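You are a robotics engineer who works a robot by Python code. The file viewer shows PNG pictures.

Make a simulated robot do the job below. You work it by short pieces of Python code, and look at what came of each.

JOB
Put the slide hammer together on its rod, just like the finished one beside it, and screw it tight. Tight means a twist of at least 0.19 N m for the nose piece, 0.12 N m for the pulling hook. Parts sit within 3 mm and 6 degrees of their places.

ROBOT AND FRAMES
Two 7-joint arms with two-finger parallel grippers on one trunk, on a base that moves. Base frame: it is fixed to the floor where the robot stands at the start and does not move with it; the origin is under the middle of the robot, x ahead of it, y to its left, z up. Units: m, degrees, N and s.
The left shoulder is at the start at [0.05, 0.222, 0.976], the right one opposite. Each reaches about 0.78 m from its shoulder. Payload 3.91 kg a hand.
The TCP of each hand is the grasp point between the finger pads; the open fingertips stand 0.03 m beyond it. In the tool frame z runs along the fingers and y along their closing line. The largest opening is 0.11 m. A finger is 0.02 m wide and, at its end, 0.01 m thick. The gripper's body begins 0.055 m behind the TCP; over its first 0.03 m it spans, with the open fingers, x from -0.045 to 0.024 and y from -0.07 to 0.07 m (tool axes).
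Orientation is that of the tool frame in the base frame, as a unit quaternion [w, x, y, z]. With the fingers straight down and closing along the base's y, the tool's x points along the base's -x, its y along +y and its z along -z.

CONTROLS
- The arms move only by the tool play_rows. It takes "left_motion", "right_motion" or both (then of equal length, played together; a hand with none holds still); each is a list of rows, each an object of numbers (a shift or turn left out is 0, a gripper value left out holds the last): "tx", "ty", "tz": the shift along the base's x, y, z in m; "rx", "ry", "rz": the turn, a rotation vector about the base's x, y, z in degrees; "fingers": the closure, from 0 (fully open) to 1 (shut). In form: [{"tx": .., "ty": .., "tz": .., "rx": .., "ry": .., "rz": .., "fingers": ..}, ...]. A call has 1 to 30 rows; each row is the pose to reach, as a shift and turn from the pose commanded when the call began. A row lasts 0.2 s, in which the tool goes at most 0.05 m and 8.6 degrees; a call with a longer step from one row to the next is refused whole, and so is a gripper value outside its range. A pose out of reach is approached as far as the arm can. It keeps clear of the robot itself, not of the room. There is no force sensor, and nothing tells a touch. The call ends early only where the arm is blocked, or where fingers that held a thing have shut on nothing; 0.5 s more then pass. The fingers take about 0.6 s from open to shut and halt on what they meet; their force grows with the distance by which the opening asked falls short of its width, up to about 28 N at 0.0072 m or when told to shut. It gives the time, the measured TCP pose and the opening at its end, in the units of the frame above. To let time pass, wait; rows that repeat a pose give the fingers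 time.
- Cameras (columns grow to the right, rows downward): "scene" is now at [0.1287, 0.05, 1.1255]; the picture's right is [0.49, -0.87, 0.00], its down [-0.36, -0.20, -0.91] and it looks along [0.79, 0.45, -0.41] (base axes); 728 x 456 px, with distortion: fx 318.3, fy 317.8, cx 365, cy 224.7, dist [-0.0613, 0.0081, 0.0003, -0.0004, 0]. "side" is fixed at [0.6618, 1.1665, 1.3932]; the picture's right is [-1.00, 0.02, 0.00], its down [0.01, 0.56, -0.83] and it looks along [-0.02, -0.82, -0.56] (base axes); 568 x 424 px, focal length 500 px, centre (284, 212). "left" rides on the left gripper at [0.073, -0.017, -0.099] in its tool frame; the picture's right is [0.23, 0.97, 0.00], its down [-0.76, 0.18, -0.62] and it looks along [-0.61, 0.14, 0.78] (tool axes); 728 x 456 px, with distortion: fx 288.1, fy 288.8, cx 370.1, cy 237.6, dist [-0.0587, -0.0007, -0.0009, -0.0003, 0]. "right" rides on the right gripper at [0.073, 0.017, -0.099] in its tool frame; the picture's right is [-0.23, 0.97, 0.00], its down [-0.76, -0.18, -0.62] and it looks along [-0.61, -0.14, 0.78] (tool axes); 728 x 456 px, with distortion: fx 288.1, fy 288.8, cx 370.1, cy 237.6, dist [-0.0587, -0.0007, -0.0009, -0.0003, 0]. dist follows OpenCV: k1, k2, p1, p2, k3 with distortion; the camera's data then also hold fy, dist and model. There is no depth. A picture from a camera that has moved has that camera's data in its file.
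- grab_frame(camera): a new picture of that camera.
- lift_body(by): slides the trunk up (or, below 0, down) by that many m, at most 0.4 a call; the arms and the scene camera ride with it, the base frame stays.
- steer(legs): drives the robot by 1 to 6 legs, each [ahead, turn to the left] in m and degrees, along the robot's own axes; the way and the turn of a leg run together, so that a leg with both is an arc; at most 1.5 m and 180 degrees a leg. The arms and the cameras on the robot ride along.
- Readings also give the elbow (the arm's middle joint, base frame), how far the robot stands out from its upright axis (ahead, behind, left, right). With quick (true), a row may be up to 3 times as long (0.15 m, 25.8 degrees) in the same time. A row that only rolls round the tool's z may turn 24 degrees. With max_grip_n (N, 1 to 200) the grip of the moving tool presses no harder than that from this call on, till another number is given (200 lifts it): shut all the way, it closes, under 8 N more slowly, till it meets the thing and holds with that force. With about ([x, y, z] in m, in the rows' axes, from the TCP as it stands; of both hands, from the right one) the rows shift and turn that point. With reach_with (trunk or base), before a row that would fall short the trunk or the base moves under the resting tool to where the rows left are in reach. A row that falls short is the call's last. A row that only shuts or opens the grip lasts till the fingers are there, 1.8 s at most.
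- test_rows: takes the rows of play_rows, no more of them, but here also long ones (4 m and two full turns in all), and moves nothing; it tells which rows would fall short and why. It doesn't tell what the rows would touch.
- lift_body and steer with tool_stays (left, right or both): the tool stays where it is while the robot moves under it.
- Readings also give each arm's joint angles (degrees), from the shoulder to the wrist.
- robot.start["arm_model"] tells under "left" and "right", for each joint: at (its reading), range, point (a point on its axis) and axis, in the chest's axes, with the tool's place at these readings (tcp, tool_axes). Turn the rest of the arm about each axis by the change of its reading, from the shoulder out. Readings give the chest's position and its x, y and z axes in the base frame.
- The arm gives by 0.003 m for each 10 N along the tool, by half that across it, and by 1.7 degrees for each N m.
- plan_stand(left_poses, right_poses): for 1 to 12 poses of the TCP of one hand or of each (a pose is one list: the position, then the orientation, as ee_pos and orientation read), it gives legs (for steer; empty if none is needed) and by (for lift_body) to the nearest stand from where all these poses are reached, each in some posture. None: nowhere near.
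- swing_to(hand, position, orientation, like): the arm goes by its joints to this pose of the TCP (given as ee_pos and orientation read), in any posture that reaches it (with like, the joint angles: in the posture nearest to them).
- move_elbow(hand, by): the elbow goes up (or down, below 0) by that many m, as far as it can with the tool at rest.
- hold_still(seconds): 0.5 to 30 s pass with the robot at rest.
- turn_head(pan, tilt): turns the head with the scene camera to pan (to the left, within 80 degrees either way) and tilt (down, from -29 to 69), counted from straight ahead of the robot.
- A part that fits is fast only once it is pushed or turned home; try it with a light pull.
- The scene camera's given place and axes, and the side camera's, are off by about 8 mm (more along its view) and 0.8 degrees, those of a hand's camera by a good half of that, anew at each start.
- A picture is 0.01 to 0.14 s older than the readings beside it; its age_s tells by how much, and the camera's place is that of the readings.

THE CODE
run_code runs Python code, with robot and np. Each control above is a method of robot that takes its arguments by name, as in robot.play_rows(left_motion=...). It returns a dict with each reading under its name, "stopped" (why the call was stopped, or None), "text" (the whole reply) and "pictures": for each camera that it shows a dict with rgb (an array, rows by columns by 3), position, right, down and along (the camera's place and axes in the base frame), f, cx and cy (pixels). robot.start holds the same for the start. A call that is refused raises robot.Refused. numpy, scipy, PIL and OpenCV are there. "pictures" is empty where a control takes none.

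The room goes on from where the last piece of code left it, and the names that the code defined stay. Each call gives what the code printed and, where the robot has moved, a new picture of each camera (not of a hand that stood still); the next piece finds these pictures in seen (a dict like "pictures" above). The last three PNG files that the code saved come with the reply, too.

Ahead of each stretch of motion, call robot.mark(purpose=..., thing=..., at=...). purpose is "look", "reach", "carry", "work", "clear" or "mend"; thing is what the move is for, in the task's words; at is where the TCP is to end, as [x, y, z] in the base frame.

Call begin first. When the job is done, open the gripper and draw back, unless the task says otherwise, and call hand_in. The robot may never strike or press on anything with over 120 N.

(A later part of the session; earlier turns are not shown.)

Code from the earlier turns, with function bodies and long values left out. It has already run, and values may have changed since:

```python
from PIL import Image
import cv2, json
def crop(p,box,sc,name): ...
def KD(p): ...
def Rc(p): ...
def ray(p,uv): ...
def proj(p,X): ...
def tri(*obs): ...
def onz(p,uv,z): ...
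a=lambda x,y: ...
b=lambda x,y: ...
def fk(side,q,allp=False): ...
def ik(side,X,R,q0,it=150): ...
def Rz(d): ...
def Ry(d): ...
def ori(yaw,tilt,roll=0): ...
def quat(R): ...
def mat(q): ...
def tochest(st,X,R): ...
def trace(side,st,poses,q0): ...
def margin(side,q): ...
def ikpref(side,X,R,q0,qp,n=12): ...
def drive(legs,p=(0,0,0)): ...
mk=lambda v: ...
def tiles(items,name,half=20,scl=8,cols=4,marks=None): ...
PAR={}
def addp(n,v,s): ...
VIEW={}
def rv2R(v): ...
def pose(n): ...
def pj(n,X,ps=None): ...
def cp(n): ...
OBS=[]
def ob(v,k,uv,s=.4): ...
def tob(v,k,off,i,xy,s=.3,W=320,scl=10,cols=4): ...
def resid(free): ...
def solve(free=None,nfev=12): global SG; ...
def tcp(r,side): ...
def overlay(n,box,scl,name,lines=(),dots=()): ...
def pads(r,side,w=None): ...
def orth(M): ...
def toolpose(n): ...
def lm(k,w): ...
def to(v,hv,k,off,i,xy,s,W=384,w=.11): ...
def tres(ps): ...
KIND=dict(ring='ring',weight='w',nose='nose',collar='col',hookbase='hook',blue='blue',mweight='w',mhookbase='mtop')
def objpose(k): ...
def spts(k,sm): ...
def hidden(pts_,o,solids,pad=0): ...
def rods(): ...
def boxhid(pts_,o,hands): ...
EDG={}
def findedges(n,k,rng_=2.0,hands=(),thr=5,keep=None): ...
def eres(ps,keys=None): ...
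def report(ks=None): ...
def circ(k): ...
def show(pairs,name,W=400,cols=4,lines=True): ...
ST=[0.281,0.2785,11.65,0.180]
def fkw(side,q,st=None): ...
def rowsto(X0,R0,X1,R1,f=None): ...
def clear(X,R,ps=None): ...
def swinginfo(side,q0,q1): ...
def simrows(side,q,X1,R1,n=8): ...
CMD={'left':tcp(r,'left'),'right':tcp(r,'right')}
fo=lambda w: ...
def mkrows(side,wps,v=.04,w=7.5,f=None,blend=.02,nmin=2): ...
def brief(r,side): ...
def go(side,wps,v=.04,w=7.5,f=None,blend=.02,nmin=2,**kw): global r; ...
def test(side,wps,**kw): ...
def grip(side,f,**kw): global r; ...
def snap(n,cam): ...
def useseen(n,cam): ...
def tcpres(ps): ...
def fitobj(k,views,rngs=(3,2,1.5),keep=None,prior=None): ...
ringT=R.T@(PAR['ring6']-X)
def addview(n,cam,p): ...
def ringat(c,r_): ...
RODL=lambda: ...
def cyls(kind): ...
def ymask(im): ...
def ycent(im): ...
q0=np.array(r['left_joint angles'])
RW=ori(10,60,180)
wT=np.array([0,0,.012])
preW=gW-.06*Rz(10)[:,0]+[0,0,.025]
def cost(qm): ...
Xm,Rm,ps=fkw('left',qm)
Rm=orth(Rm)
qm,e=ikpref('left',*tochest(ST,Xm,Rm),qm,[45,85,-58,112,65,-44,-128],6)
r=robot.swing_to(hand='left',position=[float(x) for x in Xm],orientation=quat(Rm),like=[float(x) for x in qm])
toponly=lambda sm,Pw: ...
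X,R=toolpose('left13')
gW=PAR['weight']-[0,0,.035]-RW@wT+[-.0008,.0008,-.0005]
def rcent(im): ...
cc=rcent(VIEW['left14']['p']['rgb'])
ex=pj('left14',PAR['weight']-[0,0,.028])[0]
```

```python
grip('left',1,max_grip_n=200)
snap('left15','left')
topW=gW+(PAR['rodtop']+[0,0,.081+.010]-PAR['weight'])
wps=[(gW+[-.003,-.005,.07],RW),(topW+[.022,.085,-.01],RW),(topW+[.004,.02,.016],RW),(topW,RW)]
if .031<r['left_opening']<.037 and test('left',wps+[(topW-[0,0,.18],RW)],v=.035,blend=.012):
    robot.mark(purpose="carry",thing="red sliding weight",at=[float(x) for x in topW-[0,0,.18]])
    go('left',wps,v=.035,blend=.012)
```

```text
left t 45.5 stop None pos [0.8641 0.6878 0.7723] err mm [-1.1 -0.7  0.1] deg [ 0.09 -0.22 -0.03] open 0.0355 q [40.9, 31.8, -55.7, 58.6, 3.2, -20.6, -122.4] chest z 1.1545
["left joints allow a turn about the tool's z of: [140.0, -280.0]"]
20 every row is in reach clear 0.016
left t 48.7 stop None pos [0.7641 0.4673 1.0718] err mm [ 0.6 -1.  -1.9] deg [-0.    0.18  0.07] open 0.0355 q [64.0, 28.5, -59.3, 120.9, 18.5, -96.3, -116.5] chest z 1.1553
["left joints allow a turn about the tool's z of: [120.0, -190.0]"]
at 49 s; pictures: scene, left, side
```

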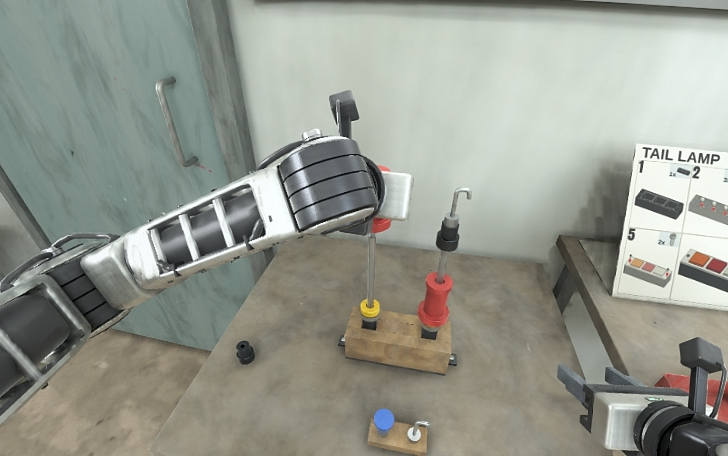

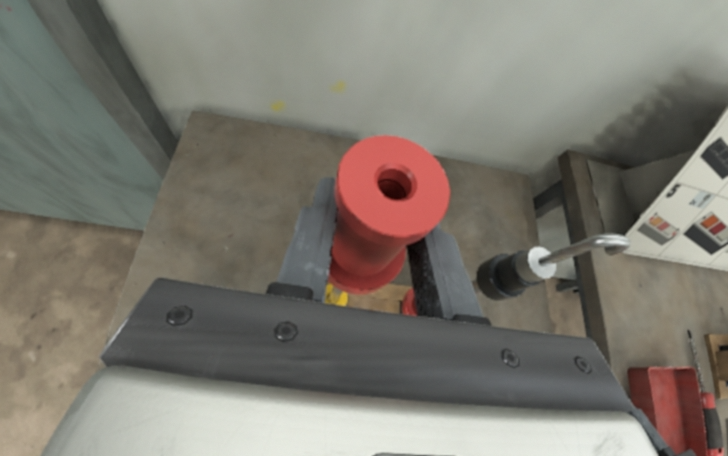

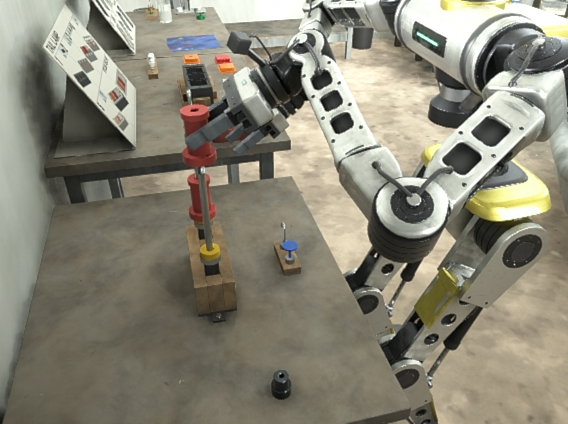

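```python
for c in('left','side','scene'):useseen(c+'16',c)
nohole=lambda sm,Pw:sm[:,0]<3
addp('w16',np.r_[PAR['rodtop']+[0,0,.090],0,0],[.02]*3+[.03]*2);KIND['w16']='w'
for it_ in range(3):
    rg_=[4,2.5,2][it_]
    findedges('left14','weight',rg_,keep=nohole)
    findedges('left16','w16',rg_,keep=nohole);findedges('left16','mhookbase',min(rg_,3));findedges('side16','w16',min(rg_,2),keep=nohole)
    findedges('scene16','w16',2,keep=lambda sm,Pw:(sm[:,0]==2)&(pj('scene16',Pw)[:,0]>375)&(pj('scene16',Pw)[:,1]>220))
    for k in('mhookbase','mweight','nose','blue','hookbase'):findedges('scene16',k,1.5)
    print(solve(['w16','v_left14','v_left16','v_scene16'],nfev=10))
report(['w16','rodtop','v_left16','v_scene16'])
X,R=objpose('w16');bot=X+R@[0,0,-PAR['dw'][5]];print('bottom',bot,'offset mm',(bot-PAR['rodtop'])*1000)
show([('left16','w16'),('left16','mhookbase'),('side16','w16')],'a.png',W=520)
overlay('scene16',(345,205,400,260),14,'b.png',circ('w16')+RODL())
overlay('side16',(172,140,227,195),14,'c.png',circ('w16')+RODL())
```

```text
(np.float64(975.1629152443294), 4614)
(np.float64(813.2215459807862), 4626)
(np.float64(799.0064007694987), 4637)
w16 [ 774.7  469.3 1102.5   -3.6    8.8] [0.2 0.3 0.2 2.5 2.2]
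rodtop [ 774.5  469.3 1012.2] 
v_left16 [-1.7  1.  -0.1  0.2 -0.  -0.3] [0.3 0.2 0.3 1.2 1.2 1.1]
v_scene16 [ 0.1  0.1 -0.1 -0.  -0.   0.3] [0.4 0.5 0.4 0.9 0.8 0.6]
bottom [0.774  0.469  1.0215] offset mm [-0.4972 -0.338   9.3479]
at 49 s; pictures: a.png, b.png, c.png
```

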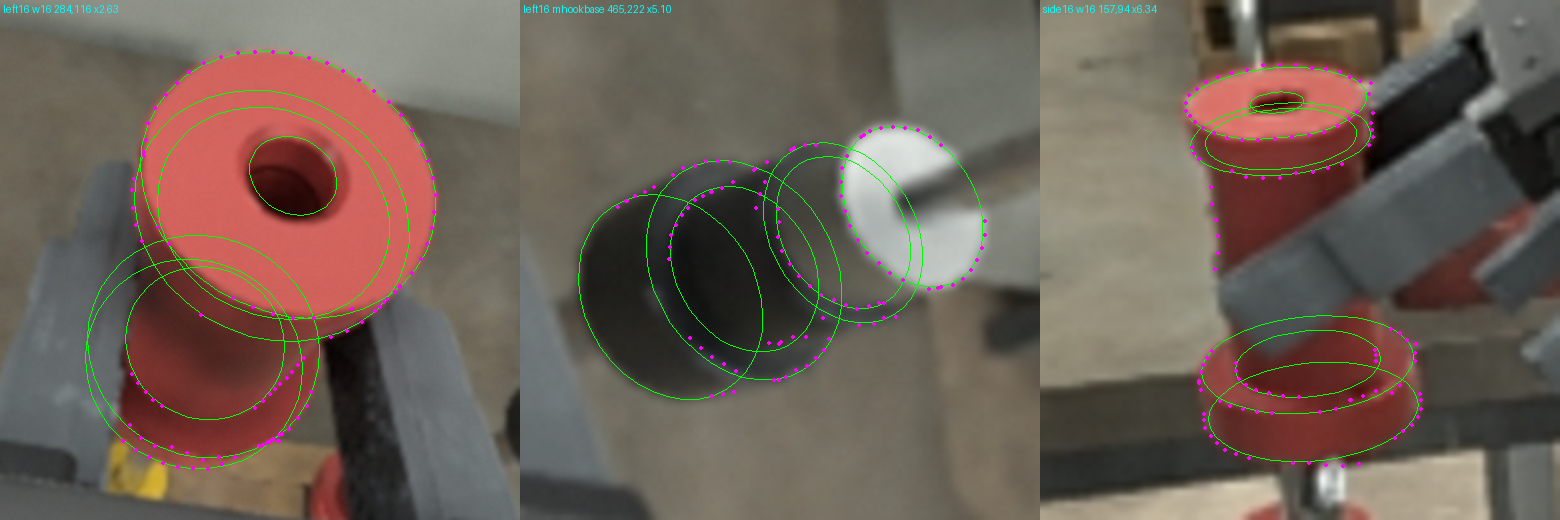

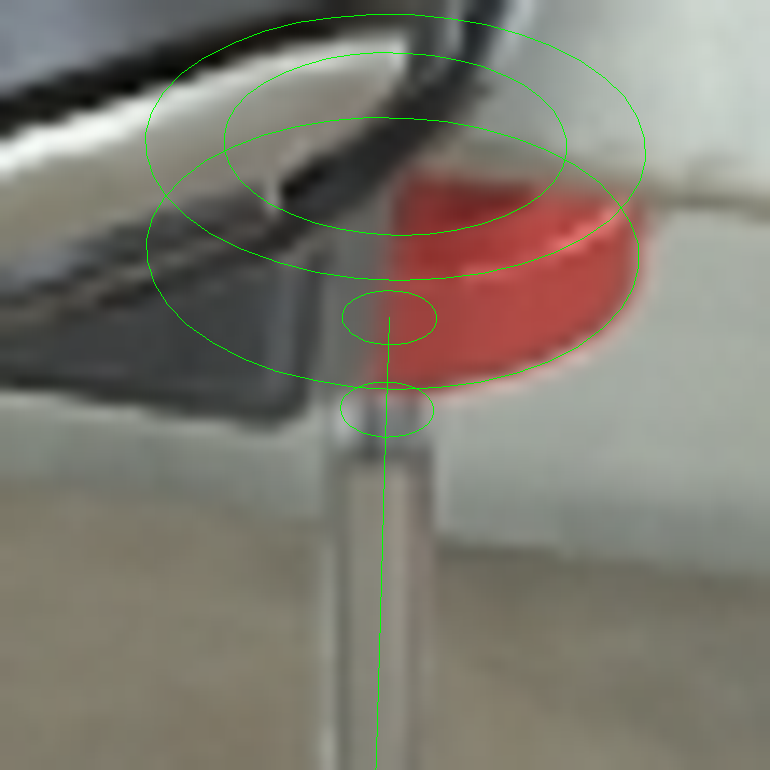

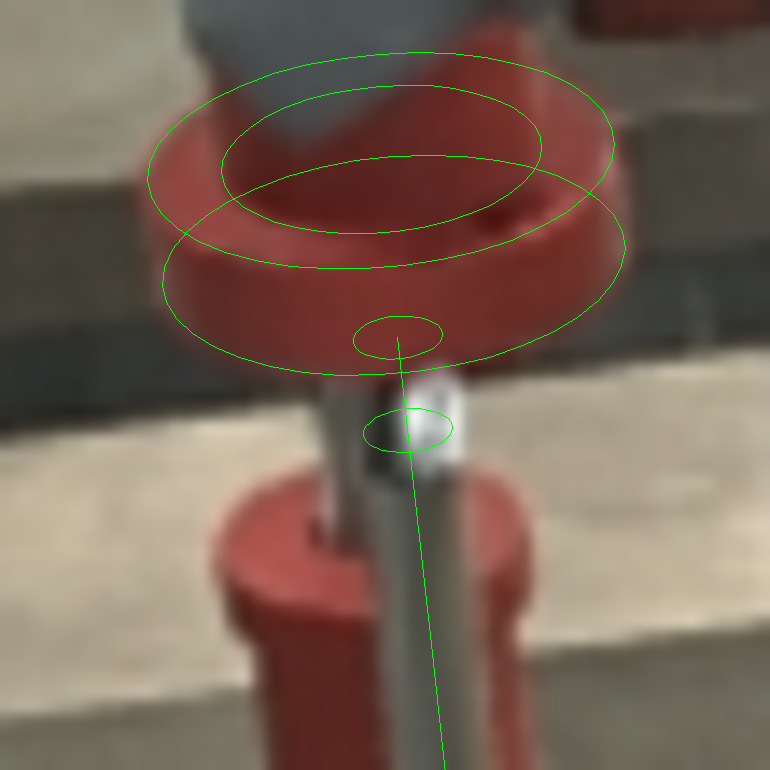

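```python
c0=CMD['left'][0].copy();a0=rcent(seen['left']['rgb'][:285]);z0=r['left_ee_pos'][2]
RW2=Ry(-.4)@RW;d=np.array([-.0003,.0006,0])
go('left',[(c0+d+[0,0,-.005],RW2),(c0+d+[0,0,-.018],RW2)],v=.007,blend=0)
snap('left17','left');a1=rcent(VIEW['left17']['p']['rgb'][:285]);print(a0,a1,r['left_ee_pos'][2]-z0)
if r['stopped'] is None and np.abs(a1-a0)[:3].max()<2.1 and r['left_ee_pos'][2]-z0<-.0155:
    go('left',[(c0+d+[0,.0002,-.1795],RW2)],v=.02)
```

```text
left t 50.7 stop None pos [0.764  0.4694 1.0565] err mm [0.8 0.5 0.8] deg [-0.2  -0.16  0.06] open 0.0355 q [61.0, 29.5, -59.7, 121.6, 15.5, -94.2, -116.1] chest z 1.155
["left joints allow a turn about the tool's z of: [120.0, -170.0]"]
[  385.1055   205.601    136.     11901.    ] [  384.539    206.4981   136.     12272.    ] -0.015300000000000091
at 51 s; pictures: scene, left, side
```

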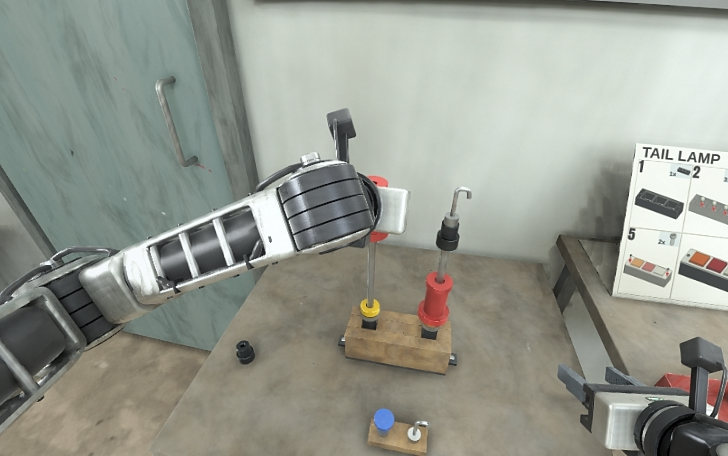

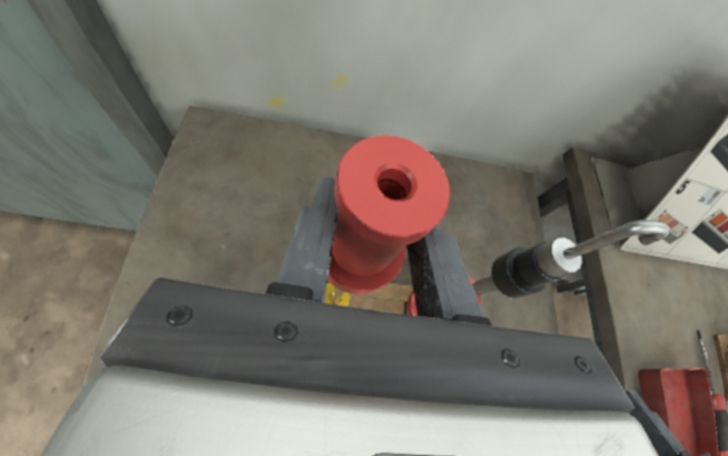

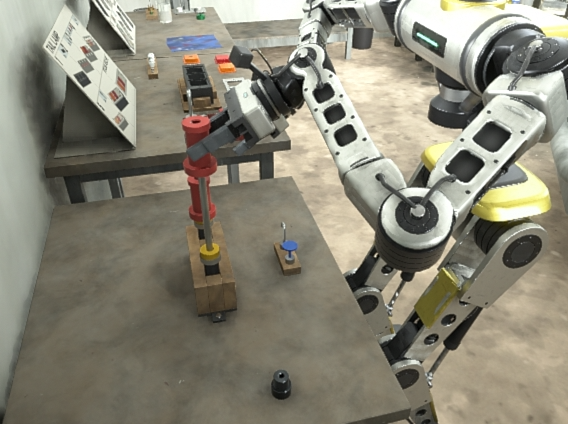

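```python
for c in('left','side','scene'):useseen(c+'17',c)
addp('w17',np.r_[PAR['w16'][:3]+d+[0,0,-.017],0,0],[.02]*3+[.03]*2);KIND['w17']='w'
for it_ in range(3):
    rg_=[4,2.5,2][it_]
    findedges('left17','w17',rg_,keep=nohole);findedges('left17','mhookbase',min(rg_,3));findedges('side17','w17',min(rg_,2),keep=nohole)
    solve(['w17','v_left17'],nfev=10)
report(['w16','w17'])
X,R=objpose('w17');bot=X+R@[0,0,-PAR['dw'][5]];print('bottom',bot,'offset mm',(bot-PAR['rodtop'])*1000)
show([('left17','w17'),('left17','mhookbase'),('side17','w17')],'a.png',W=520)
```

```text
w16 [ 774.7  469.3 1102.5   -3.6    8.8] 
w17 [ 774.3  471.2 1085.2   -0.8    0.5] [0.2 0.3 0.2 2.4 2. ]
bottom [0.7743 0.4712 1.0043] offset mm [-0.2356  1.8602 -7.9012]
at 51 s; pictures: a.png
```

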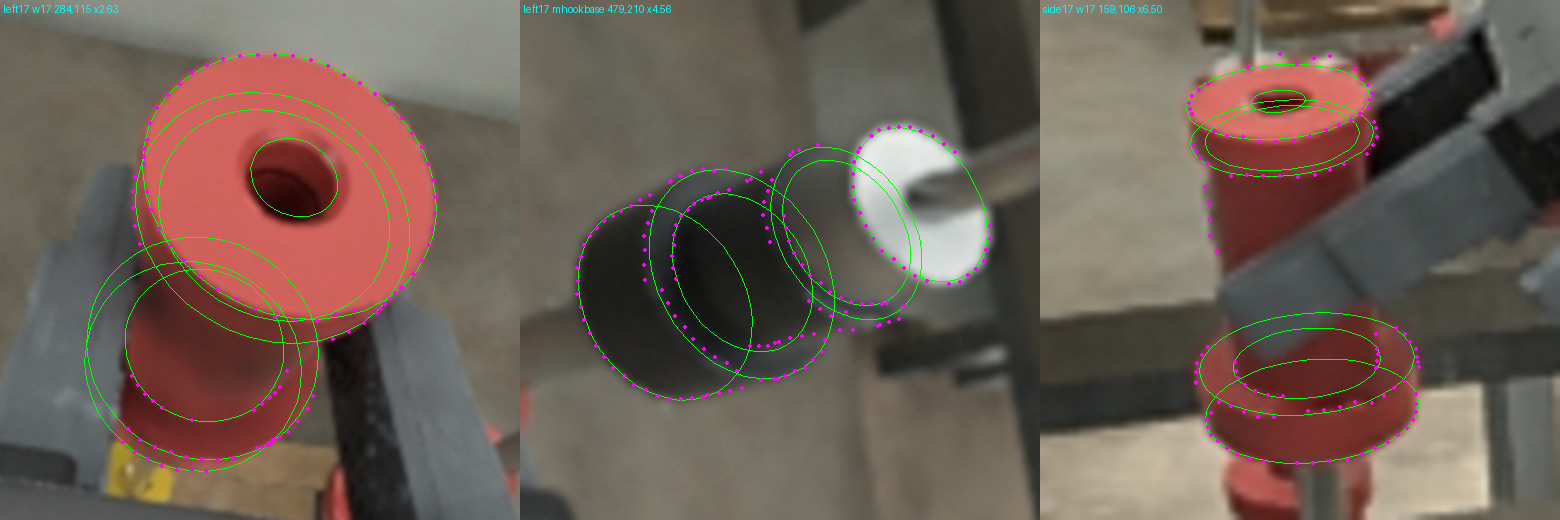

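```python
c0=CMD['left'][0].copy()
go('left',[(c0+[0,-.0007,-.02],RW2),(c0+[0,-.0007,-.162],RW2)],v=.02,blend=0)
```

```text
left t 53.1 stop None pos [0.7631 0.4674 0.8934] err mm [-0.1 -0.8 -0.3] deg [-0.04 -0.09  0.01] open 0.0355 q [44.9, 31.6, -72.1, 111.7, -5.5, -75.9, -104.7] chest z 1.1551
["left joints allow a turn about the tool's z of: [130.0, -150.0]"]
at 53 s; pictures: scene, left, side
```

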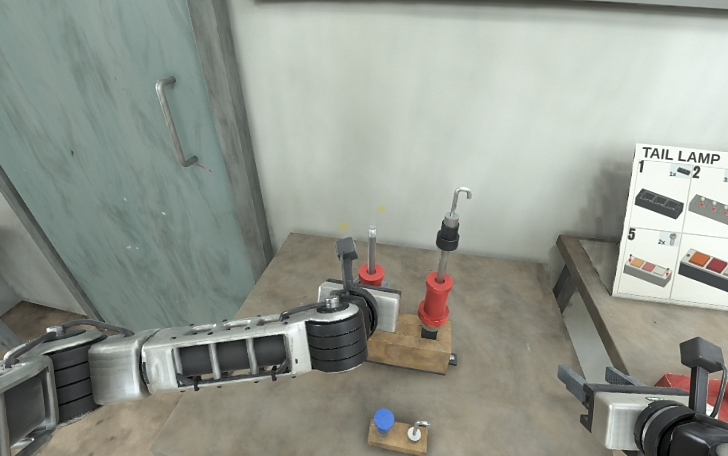

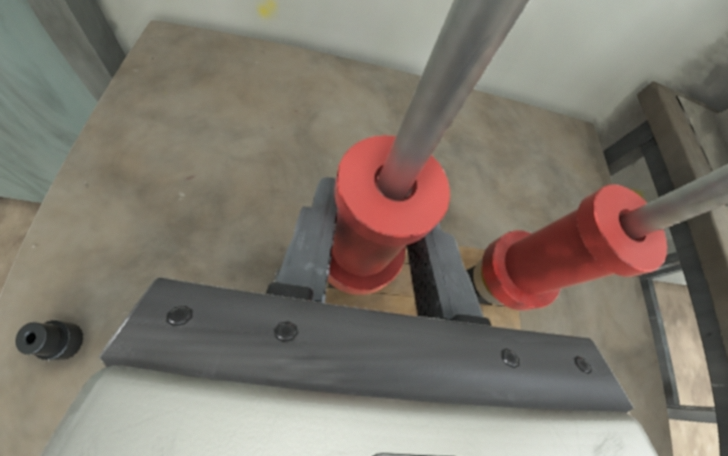

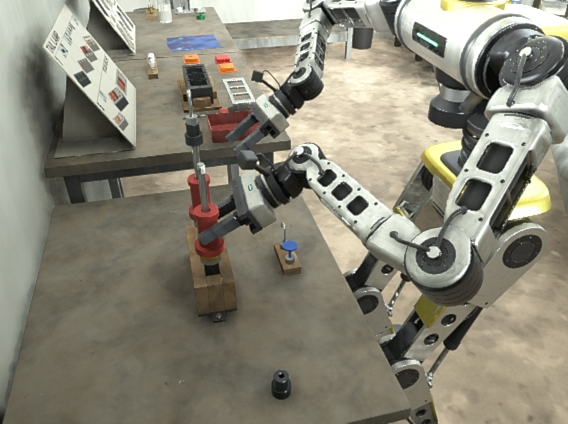

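```python
for c in('left','side','scene'):useseen(c+'18',c)
addp('w18',np.r_[PAR['w17'][:3]+[0,-.0007,-.162],0,0],[.02]*3+[.03]*2);KIND['w18']='w'
for it_ in range(3):
    rg_=[4,2.5,2][it_]
    findedges('left18','w18',rg_,keep=nohole);findedges('left18','mweight',rg_,keep=nohole);findedges('side18','w18',min(rg_,2),keep=nohole)
    solve(['w18','v_left18'],nfev=10)
report(['w18','mweight','collar'])
show([('left18','w18'),('left18','mweight'),('side18','w18')],'a.png',W=520)
```

```text
w18 [773.8 469.1 924.    4.6  -5.1] [0.2 0.2 0.2 2.4 2.2]
mweight [798.  362.7 924.1] 
collar [774.6 469.9 830.7]
at 53 s; pictures: a.png
```

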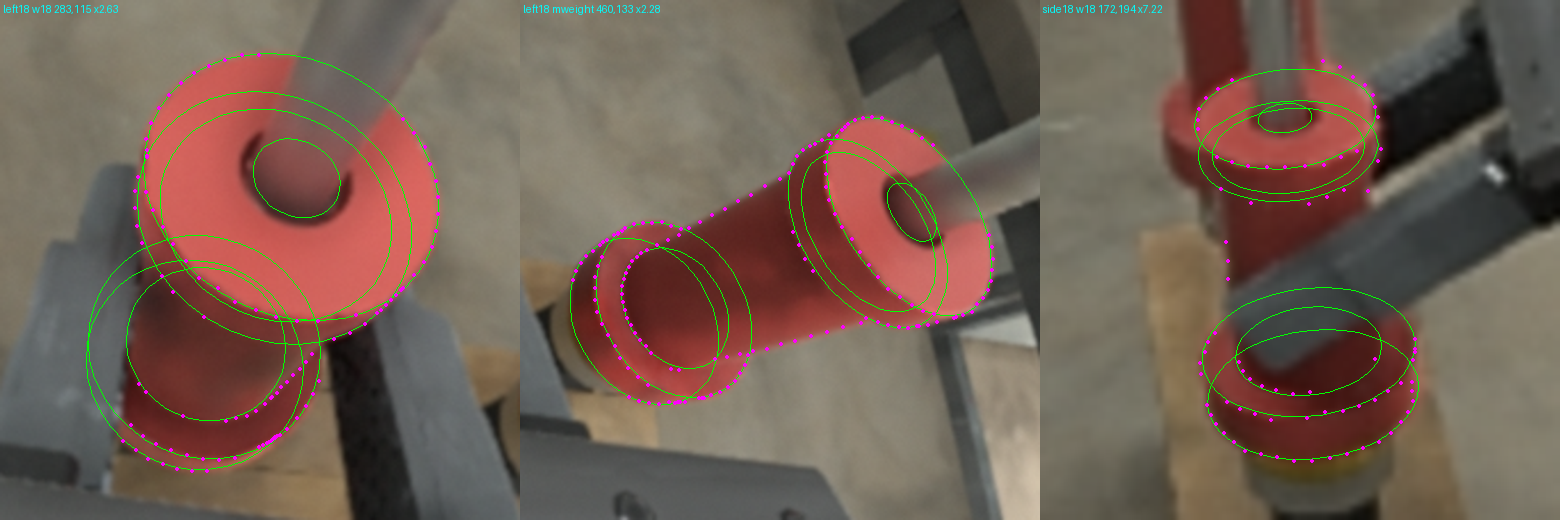

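```python
print('model hook top',tri((cp('scene1'),(330+800/6,175+78/6)),(cp('right7'),(655,58))))
V=lambda az:ori(az,0,180)
c0=CMD['left'][0].copy();N=PAR['nose'].copy()
gN=np.r_[N[:2],.721+.003+.029];preN=gN+[0,0,.055]
wps=[(c0-.058*Rz(10)[:,0]+[0,0,.006],RW2),(np.array([.66,.57,.88]),ori(10,28,180-60)),(preN,V(150))]
ok=test('left',wps,w=8.3)
rows=[rowsto(*CMD['left'],x,y) for x,y in wps+[(gN,V(150)),(np.array([.70,.60,1.0]),V(225)),(np.array([.7745,.4695,1.06]),V(295)),(np.array([.7745,.4695,1.03]),V(295))]]
print(robot.test_rows(left_motion=rows)['text'])
if ok:
    robot.mark(purpose="clear",thing="red sliding weight",at=[float(x) for x in wps[0][0]])
    grip('left',fo(.062))
    robot.mark(purpose="reach",thing="nose piece",at=[float(x) for x in gN])
    go('left',wps,w=8.3)
```

```text
model hook top (array([0.8012, 0.356 , 1.0902]), [0.0004, 0.0004])
22 every row is in reach clear 0.009
left hand would fall short: row 5, 6, 7 (row 5: joint 3, 7 at its end (1 is at the shoulder); short by 0.087 m and 97.0 degrees; another posture of the arm reaches the last pose; with reach_with the robot looks for a place from which the rows are in reach)
left t 54.5 stop None pos [0.7628 0.4677 0.8929] err mm [-0.4 -0.5 -0.8] deg [-0.   -0.09  0.17] open 0.0618 q [44.9, 31.6, -72.2, 111.6, -5.6, -75.8, -104.6] chest z 1.155
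["left joints allow a turn about the tool's z of: [130.0, -150.0]"]
left t 59.4 stop None pos [0.6535 0.6776 0.8083] err mm [-0.   0.1  0.3] deg [-0.11  0.03 -0.02] open 0.0618 q [24.8, 34.3, -18.3, 92.1, 39.9, -105.4, -24.9] chest z 1.1549
["left joints allow a turn about the tool's z of: [160.0, -250.0]"]
at 59 s; pictures: scene, left, side
```

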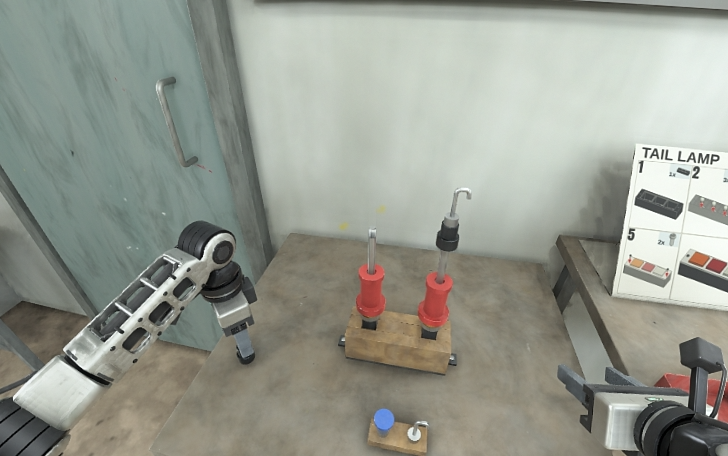

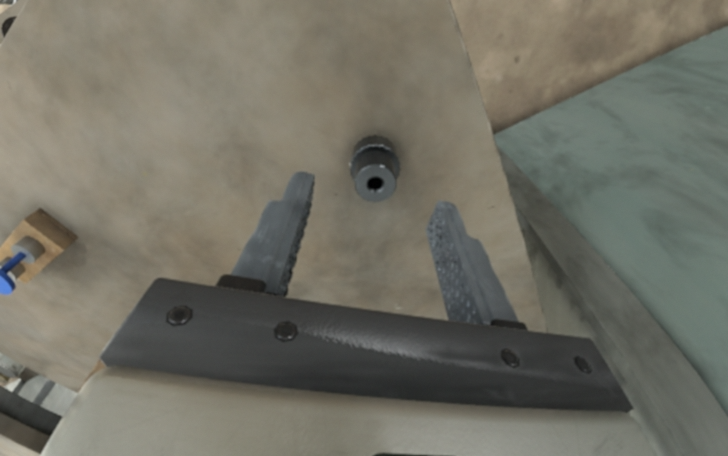

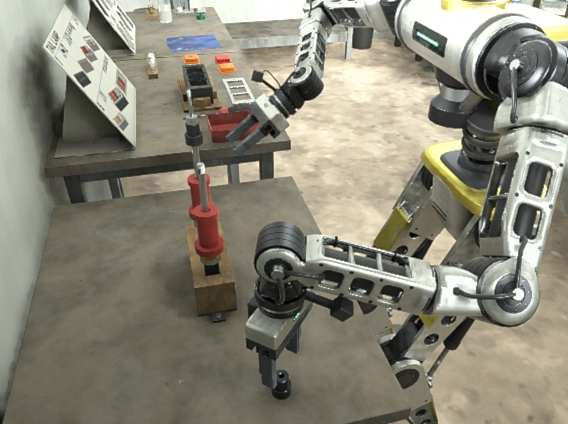

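```python
for c in('left','side','scene'):useseen(c+'19',c)
for it_ in range(3):
    findedges('left19','nose',[3,2,2][it_],thr=3);solve(['v_left19'],nfev=10)
# drop the per-moment objects that are no longer needed
for k in('ring7','ring8','ring9','ringF','w16','w17','w18'):
    PAR.pop(k,None)
    for key in [q_ for q_ in EDG if q_[1]==k]:EDG.pop(key)
print(solve(nfev=10));report(['nose','rodtop','collar','mhookbase','hookbase','cam_left','v_left19','dnose','pad'])
X,R=toolpose('left19');print(X,CMD['left'][0],'nose - tool',PAR['nose']-X,R.T@(PAR['nose']-X))
show([('left19','nose'),('scene19','rodtop'),('side19','rodtop')],'a.png',W=520)
wpsN=[(gN+[0,0,.06],V(160)),(np.array([.745,.55,1.05]),V(265)),(np.array([.7745,.4695,1.065]),V(295))]
test('left',[(gN,V(150))]+wpsN+[(np.array([.7745,.4695,1.03]),V(295))],w=8.3)
```

```text
(np.float64(816.5688815378547), 4936)
nose [653.4 677.6 757.9] [0.4 0.3 0.6]
rodtop [ 774.4  469.4 1012.1] [0.4 0.3 0.5]
collar [774.5 470.  830.7] [0.4 0.3 0.6]
mhookbase [ 798.   362.7 1046.7] [0.4 0.2 0.5]
hookbase [639.3 339.3 751.2] [0.5 0.3 0.7]
cam_left [-3.  -3.9 -1.7  1.6  2.7  2.3] [0.2 0.3 0.5 0.9 0.9 0.8]
v_left19 [ 1.   1.  -0.3  0.3  0.  -0.2] [0.4 0.4 0.5 1.3 1.3 1.4]
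dnose [15.4 17.7 11.8 37.3  3.5] [0.  0.1 0.  0.1 0.1]
pad [ 9.8  0.7 28.8] [0.1 0.2 0.5]
[0.6531 0.6767 0.8083] [0.6535 0.6775 0.808 ] nose - tool [ 0.0003  0.0009 -0.0504] [0.0002 0.001  0.0504]
22 every row is in reach clear 0.023
at 59 s; pictures: scene, side, a.png
```

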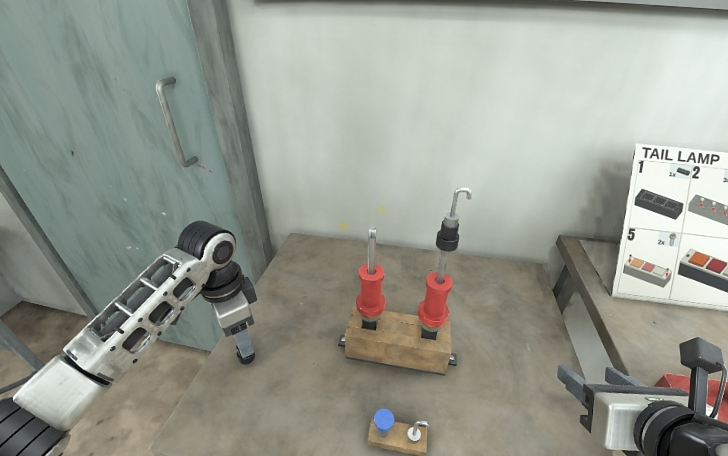

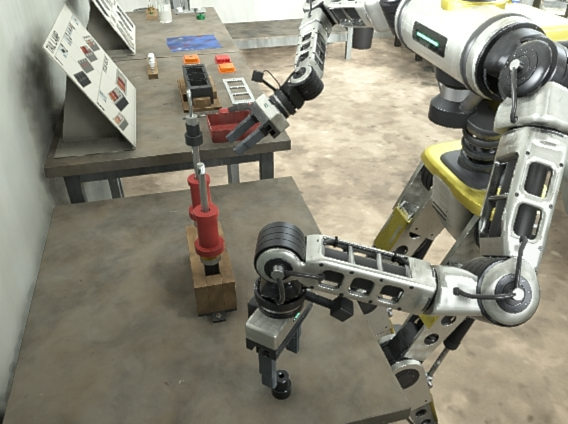

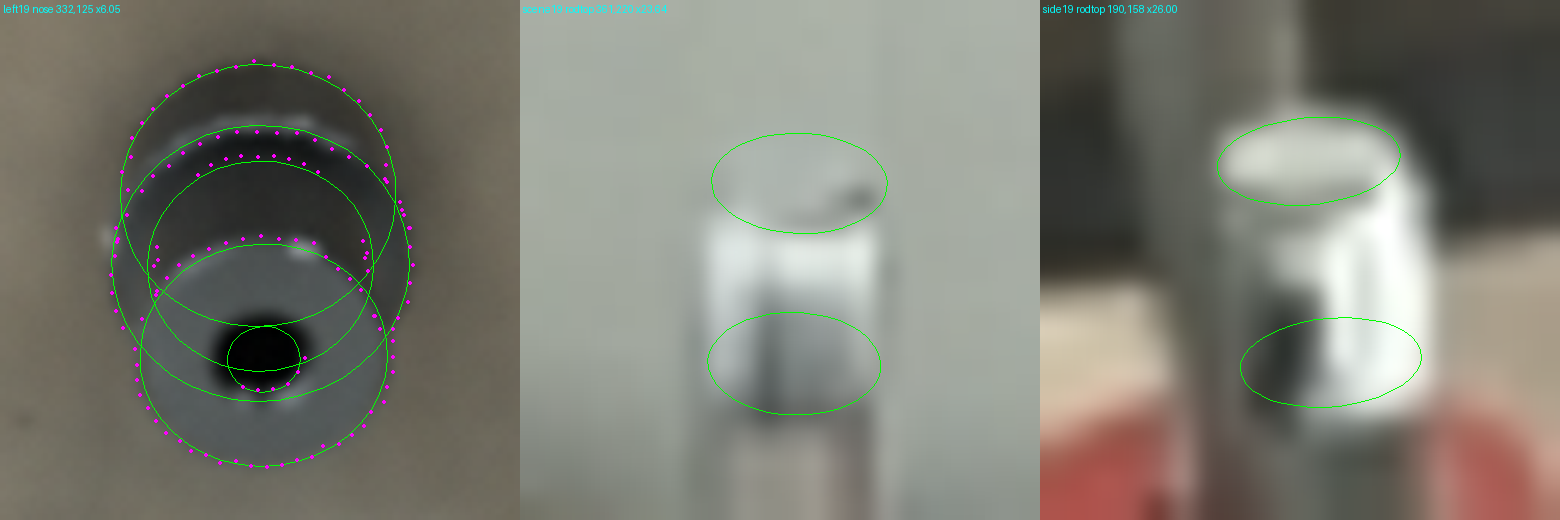

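```python
gN=CMD['left'][0]+[.0002,.0005,-.0555]
robot.mark(purpose="reach",thing="nose piece",at=[float(x) for x in gN])
go('left',[(gN,V(150))],v=.022,f=fo(.05))
def inhand(n,k,kind,guess,keep=None,tilt=False,rngs=(4,2.5,2)):
    addp(k,np.r_[guess,0,0] if tilt else guess,[.02]*3+([.05]*2 if tilt else []));KIND[k]=kind;fitobj(k,[n],rngs,keep=keep);X,R=toolpose(n);t=R.T@(PAR[k][:3]-X);print('in tool mm',(t*1000).round(2));return t
snap('left20','left');nb=lambda sm,Pw:sm[:,0]<2
t=inhand('left20','n20','nose',PAR['nose'],nb)
u=pj('left20',PAR['n20'])[0].astype(int);dk=VIEW['left20']['img'][u[1]-2:u[1]+3,u[0]-2:u[0]+3].mean();print(dk)
if dk<30 and np.abs(t[:2]).max()<.0015: grip('left',1,max_grip_n=15)
```

```text
left t 60.7 stop None pos [0.6539 0.6782 0.7512] err mm [ 0.2  0.2 -1.3] deg [ 0.    0.   -0.13] open 0.0497 q [22.2, 32.6, -20.5, 84.6, 37.1, -96.1, -27.7] chest z 1.1549
["left joints allow a turn about the tool's z of: [160.0, -250.0]"]
n20 [653.  676.9 757.1] [0.2 0.1 0.3] n 127 cost 40.4
in tool mm [-0.8  -1.39 -5.93]
6.706666666666667
left t 62.1 stop None pos [0.654  0.6802 0.7518] err mm [ 0.3  2.2 -0.7] deg [-0.11  0.03 -0.13] open 0.0315 q [22.2, 32.6, -20.5, 84.8, 37.1, -96.3, -27.6] chest z 1.1549
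["left joints allow a turn about the tool's z of: [160.0, -250.0]"]
at 62 s; pictures: scene, left, side
```

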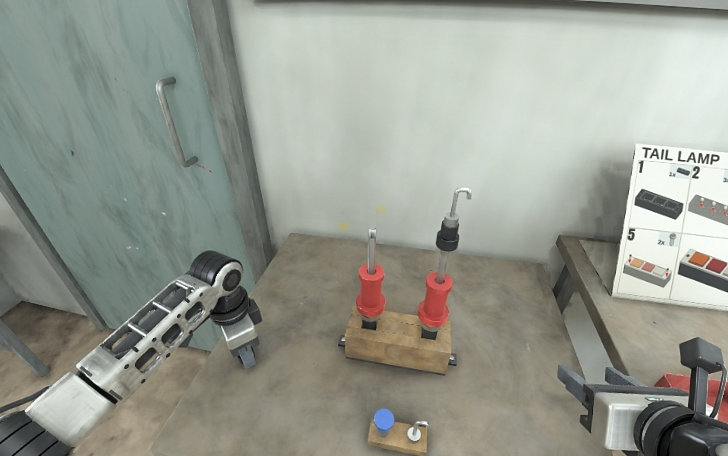

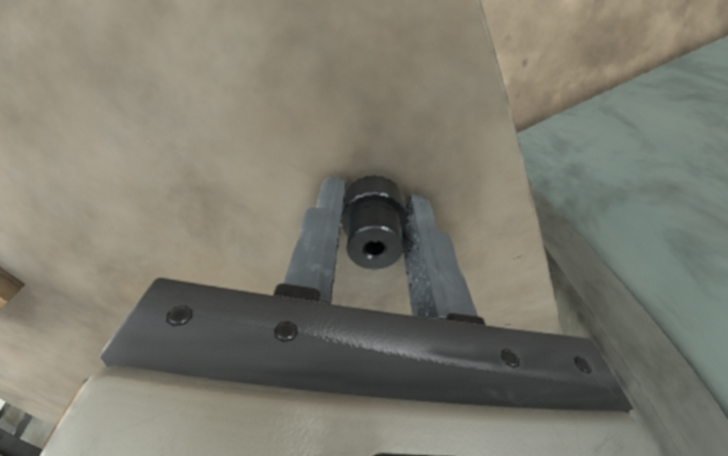

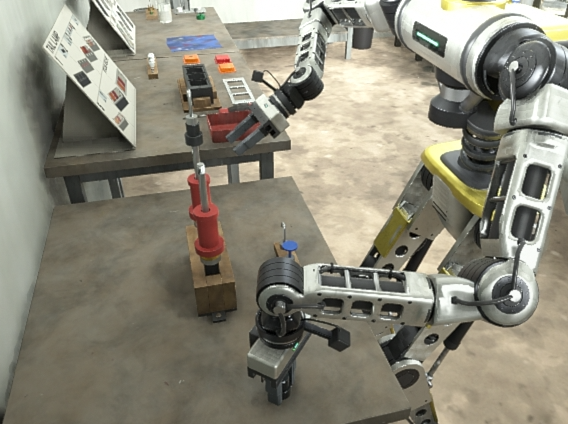

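```python
useseen('left21','left');tN=inhand('left21','n21','nose',PAR['n20'],nb)
RN=V(295);topN=PAR['rodtop']+[0,0,.008+PAR['dnose'][3]]-RN@tN;print(topN)
wps=[(gN+[0,0,.05],V(158)),(topN+[-.035,.07,-.012],V(268)),(topN+[-.006,.012,.014],V(292)),(topN,RN)]
if test('left',wps,w=8.3,blend=.012):
    robot.mark(purpose="carry",thing="nose piece",at=[float(x) for x in topN-[0,0,.01]])
    go('left',wps,w=8.3,blend=.012)
```

```text
n21 [654.3 678.  758.3] [0.2 0.1 0.3] n 103 cost 35.4
in tool mm [-0.51 -0.07 -5.95]
[0.7746 0.4689 1.0515]
20 every row is in reach clear 0.029
left t 66.6 stop None pos [0.7752 0.4687 1.0505] err mm [ 0.6 -0.2 -1. ] deg [ 0.12  0.19 -0.09] open 0.0315 q [88.7, 17.6, -70.8, 71.7, 82.7, -107.6, 155.9] chest z 1.158
["left joints allow a turn about the tool's z of: [320.0, -10.0]"]
at 67 s; pictures: scene, left, side
```

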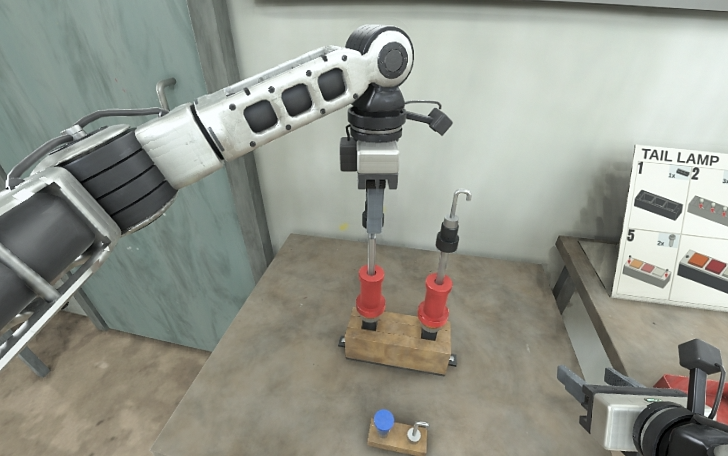

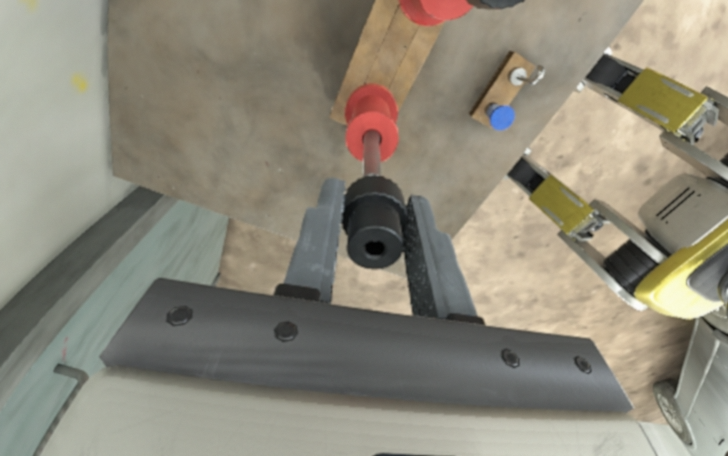

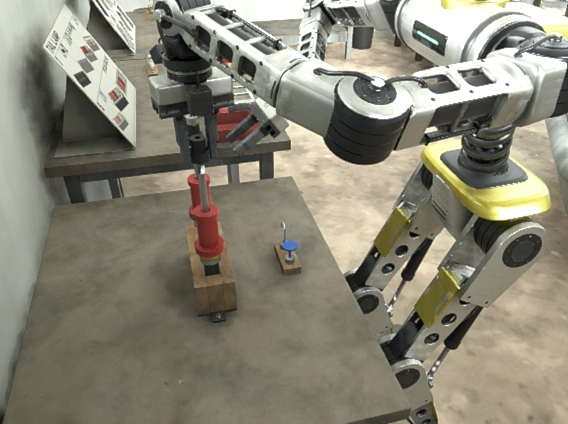

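```python
def measure(i,kind,tguess,keep=None,fresh=False,showit=True,tilt=True):
    for c in('left','side','scene'):(snap if fresh else useseen)(c+str(i),c)
    L,Sd,Sc=[c+str(i) for c in('left','side','scene')];k='m%s'%i;X,R=toolpose(L)
    addp(k,np.r_[X+R@tguess,0,0],[.02]*3+[.02 if tilt else .001]*2);KIND[k]=kind
    for it_ in range(3):
        rg_=[4,2.5,2][it_]
        findedges(L,k,rg_,keep=keep);findedges(Sd,k,2,keep=keep);findedges(Sc,k,2,keep=keep)
        for j in('mhookbase','mweight','blue'):findedges(Sc,j,1.5)
        for j in('mhookbase','mweight'):
            if np.dot(PAR[j]-pose(L)[0],pose(L)[1][:,2])>.5*np.linalg.norm(PAR[j]-pose(L)[0]):findedges(L,j,min(3,rg_),keep=nohole)
        solve([k,'v_'+L,'v_'+Sc],nfev=8)
    report([k]);X,R=toolpose(L);print('tool',X,'cmd',CMD['left'][0],'in tool',(R.T@(PAR[k][:3]-X)*1000).round(2))
    if showit:
        show([(L,k),(Sd,k),(Sc,k)],'a.png',W=520);show([(L,k),(Sd,k),(Sc,k)],'b.png',W=520,lines=False)
    return k
k=measure(22,'nose',tN,nb)
X,R=objpose(k);bot=X+R@[0,0,-PAR['dnose'][3]];print('offset mm',(bot-PAR['rodtop'])*1000)
i1=overlay('scene22',(350,200,395,255),14,None,circ(k)+RODL());i2=overlay('side22',(177,130,222,185),14,None,circ(k)+RODL())
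Image.fromarray(np.hstack([np.array(i1),np.array(i2)])).save('c.png')
```

```text
m22 [ 774.4  469.6 1057.3  -15.1    1.3] [0.2 0.2 0.3 4.2 4.4]
tool [0.7749 0.4684 1.0518] cmd [0.7746 0.4689 1.0515] in tool [-1.34 -0.03 -5.42]
offset mm [-0.0892 -0.338   7.8416]
at 67 s; pictures: a.png, b.png, c.png
```

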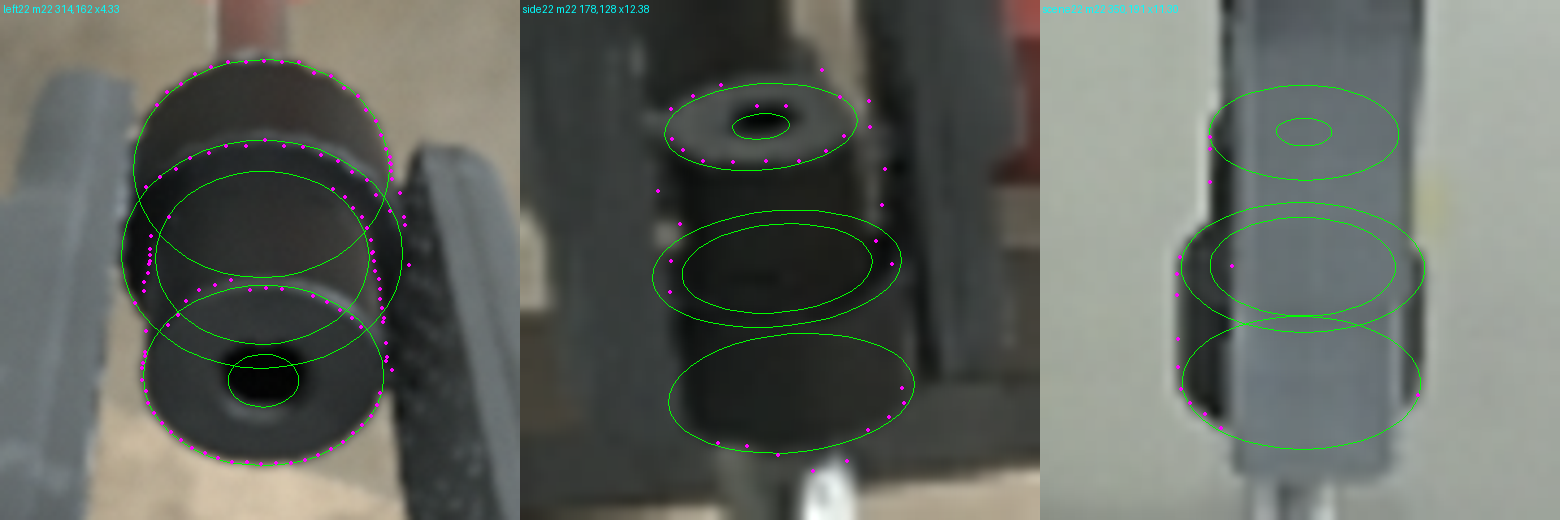

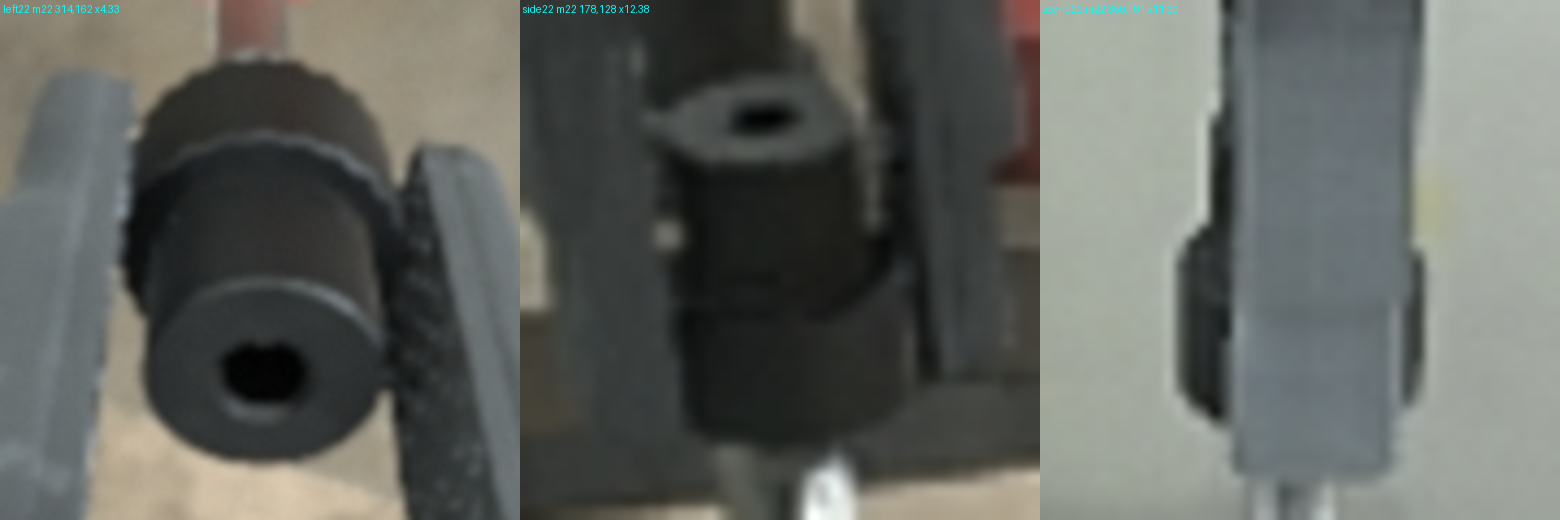

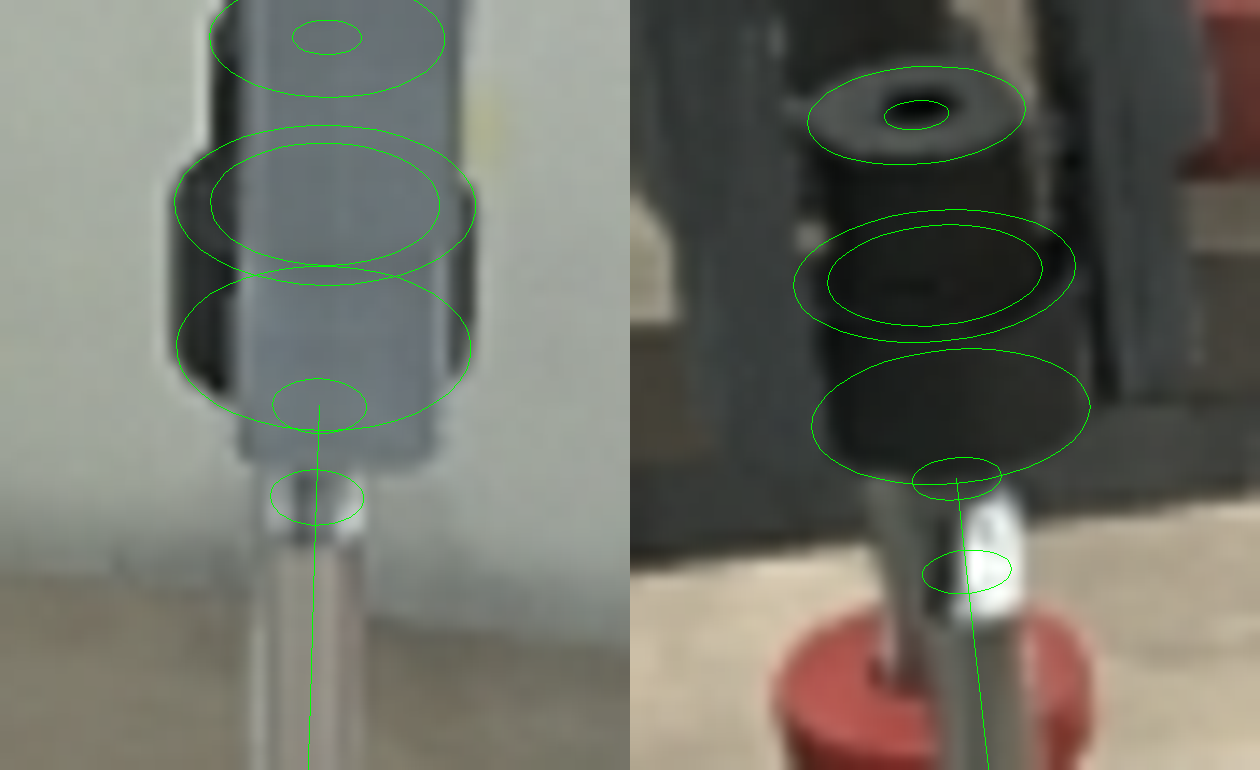

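```python
c0=CMD['left'][0].copy();d=np.array([.0004,.0007,0])
go('left',[(c0+d+[0,0,-.005],RN),(c0+d+[0,0,-.0125],RN)],v=.006,blend=0)
k=measure(23,'nose',tN,nb,fresh=True,tilt=False)
def shift(a_,b_,box):
    A=cv2.cvtColor(VIEW[a_]['p']['rgb'],cv2.COLOR_RGB2GRAY).astype(np.float32);B=cv2.cvtColor(VIEW[b_]['p']['rgb'],cv2.COLOR_RGB2GRAY).astype(np.float32)
    T=A[box[1]:box[3],box[0]:box[2]];m=14;c=cv2.matchTemplate(B[box[1]-m:box[3]+m,box[0]-m:box[2]+m],T,cv2.TM_CCOEFF_NORMED);y,x=np.unravel_index(c.argmax(),c.shape)
    W=np.array([[1,0,box[0]+x-m],[0,1,box[1]+y-m]],np.float32);cc,W=cv2.findTransformECC(T,B,W,cv2.MOTION_TRANSLATION,(3,100,1e-6),None,1)
    return (W[:,2]-box[:2]).round(2),round(cc,3)
print('slip px',shift('left22','left23',(352,228,398,262)))
```

```text
left t 67.8 stop None pos [0.7743 0.4689 1.0396] err mm [-0.7 -0.7  0.6] deg [ 0.18  0.29 -0.25] open 0.0315 q [90.0, 18.6, -75.2, 72.1, 85.5, -104.2, 155.9] chest z 1.1557
["left joints allow a turn about the tool's z of: [320.0, -10.0]"]
m23 [ 774.7  470.4 1045.8   -0.6    0.4] [0.3 0.2 0.3 1.  1. ]
tool [0.7751 0.4695 1.0401] cmd [0.775  0.4696 1.039 ] in tool [-0.93 -0.01 -5.68]
slip px (array([-0.13,  0.07]), 0.996)
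at 68 s; pictures: scene, left, side, a.png, b.png
```

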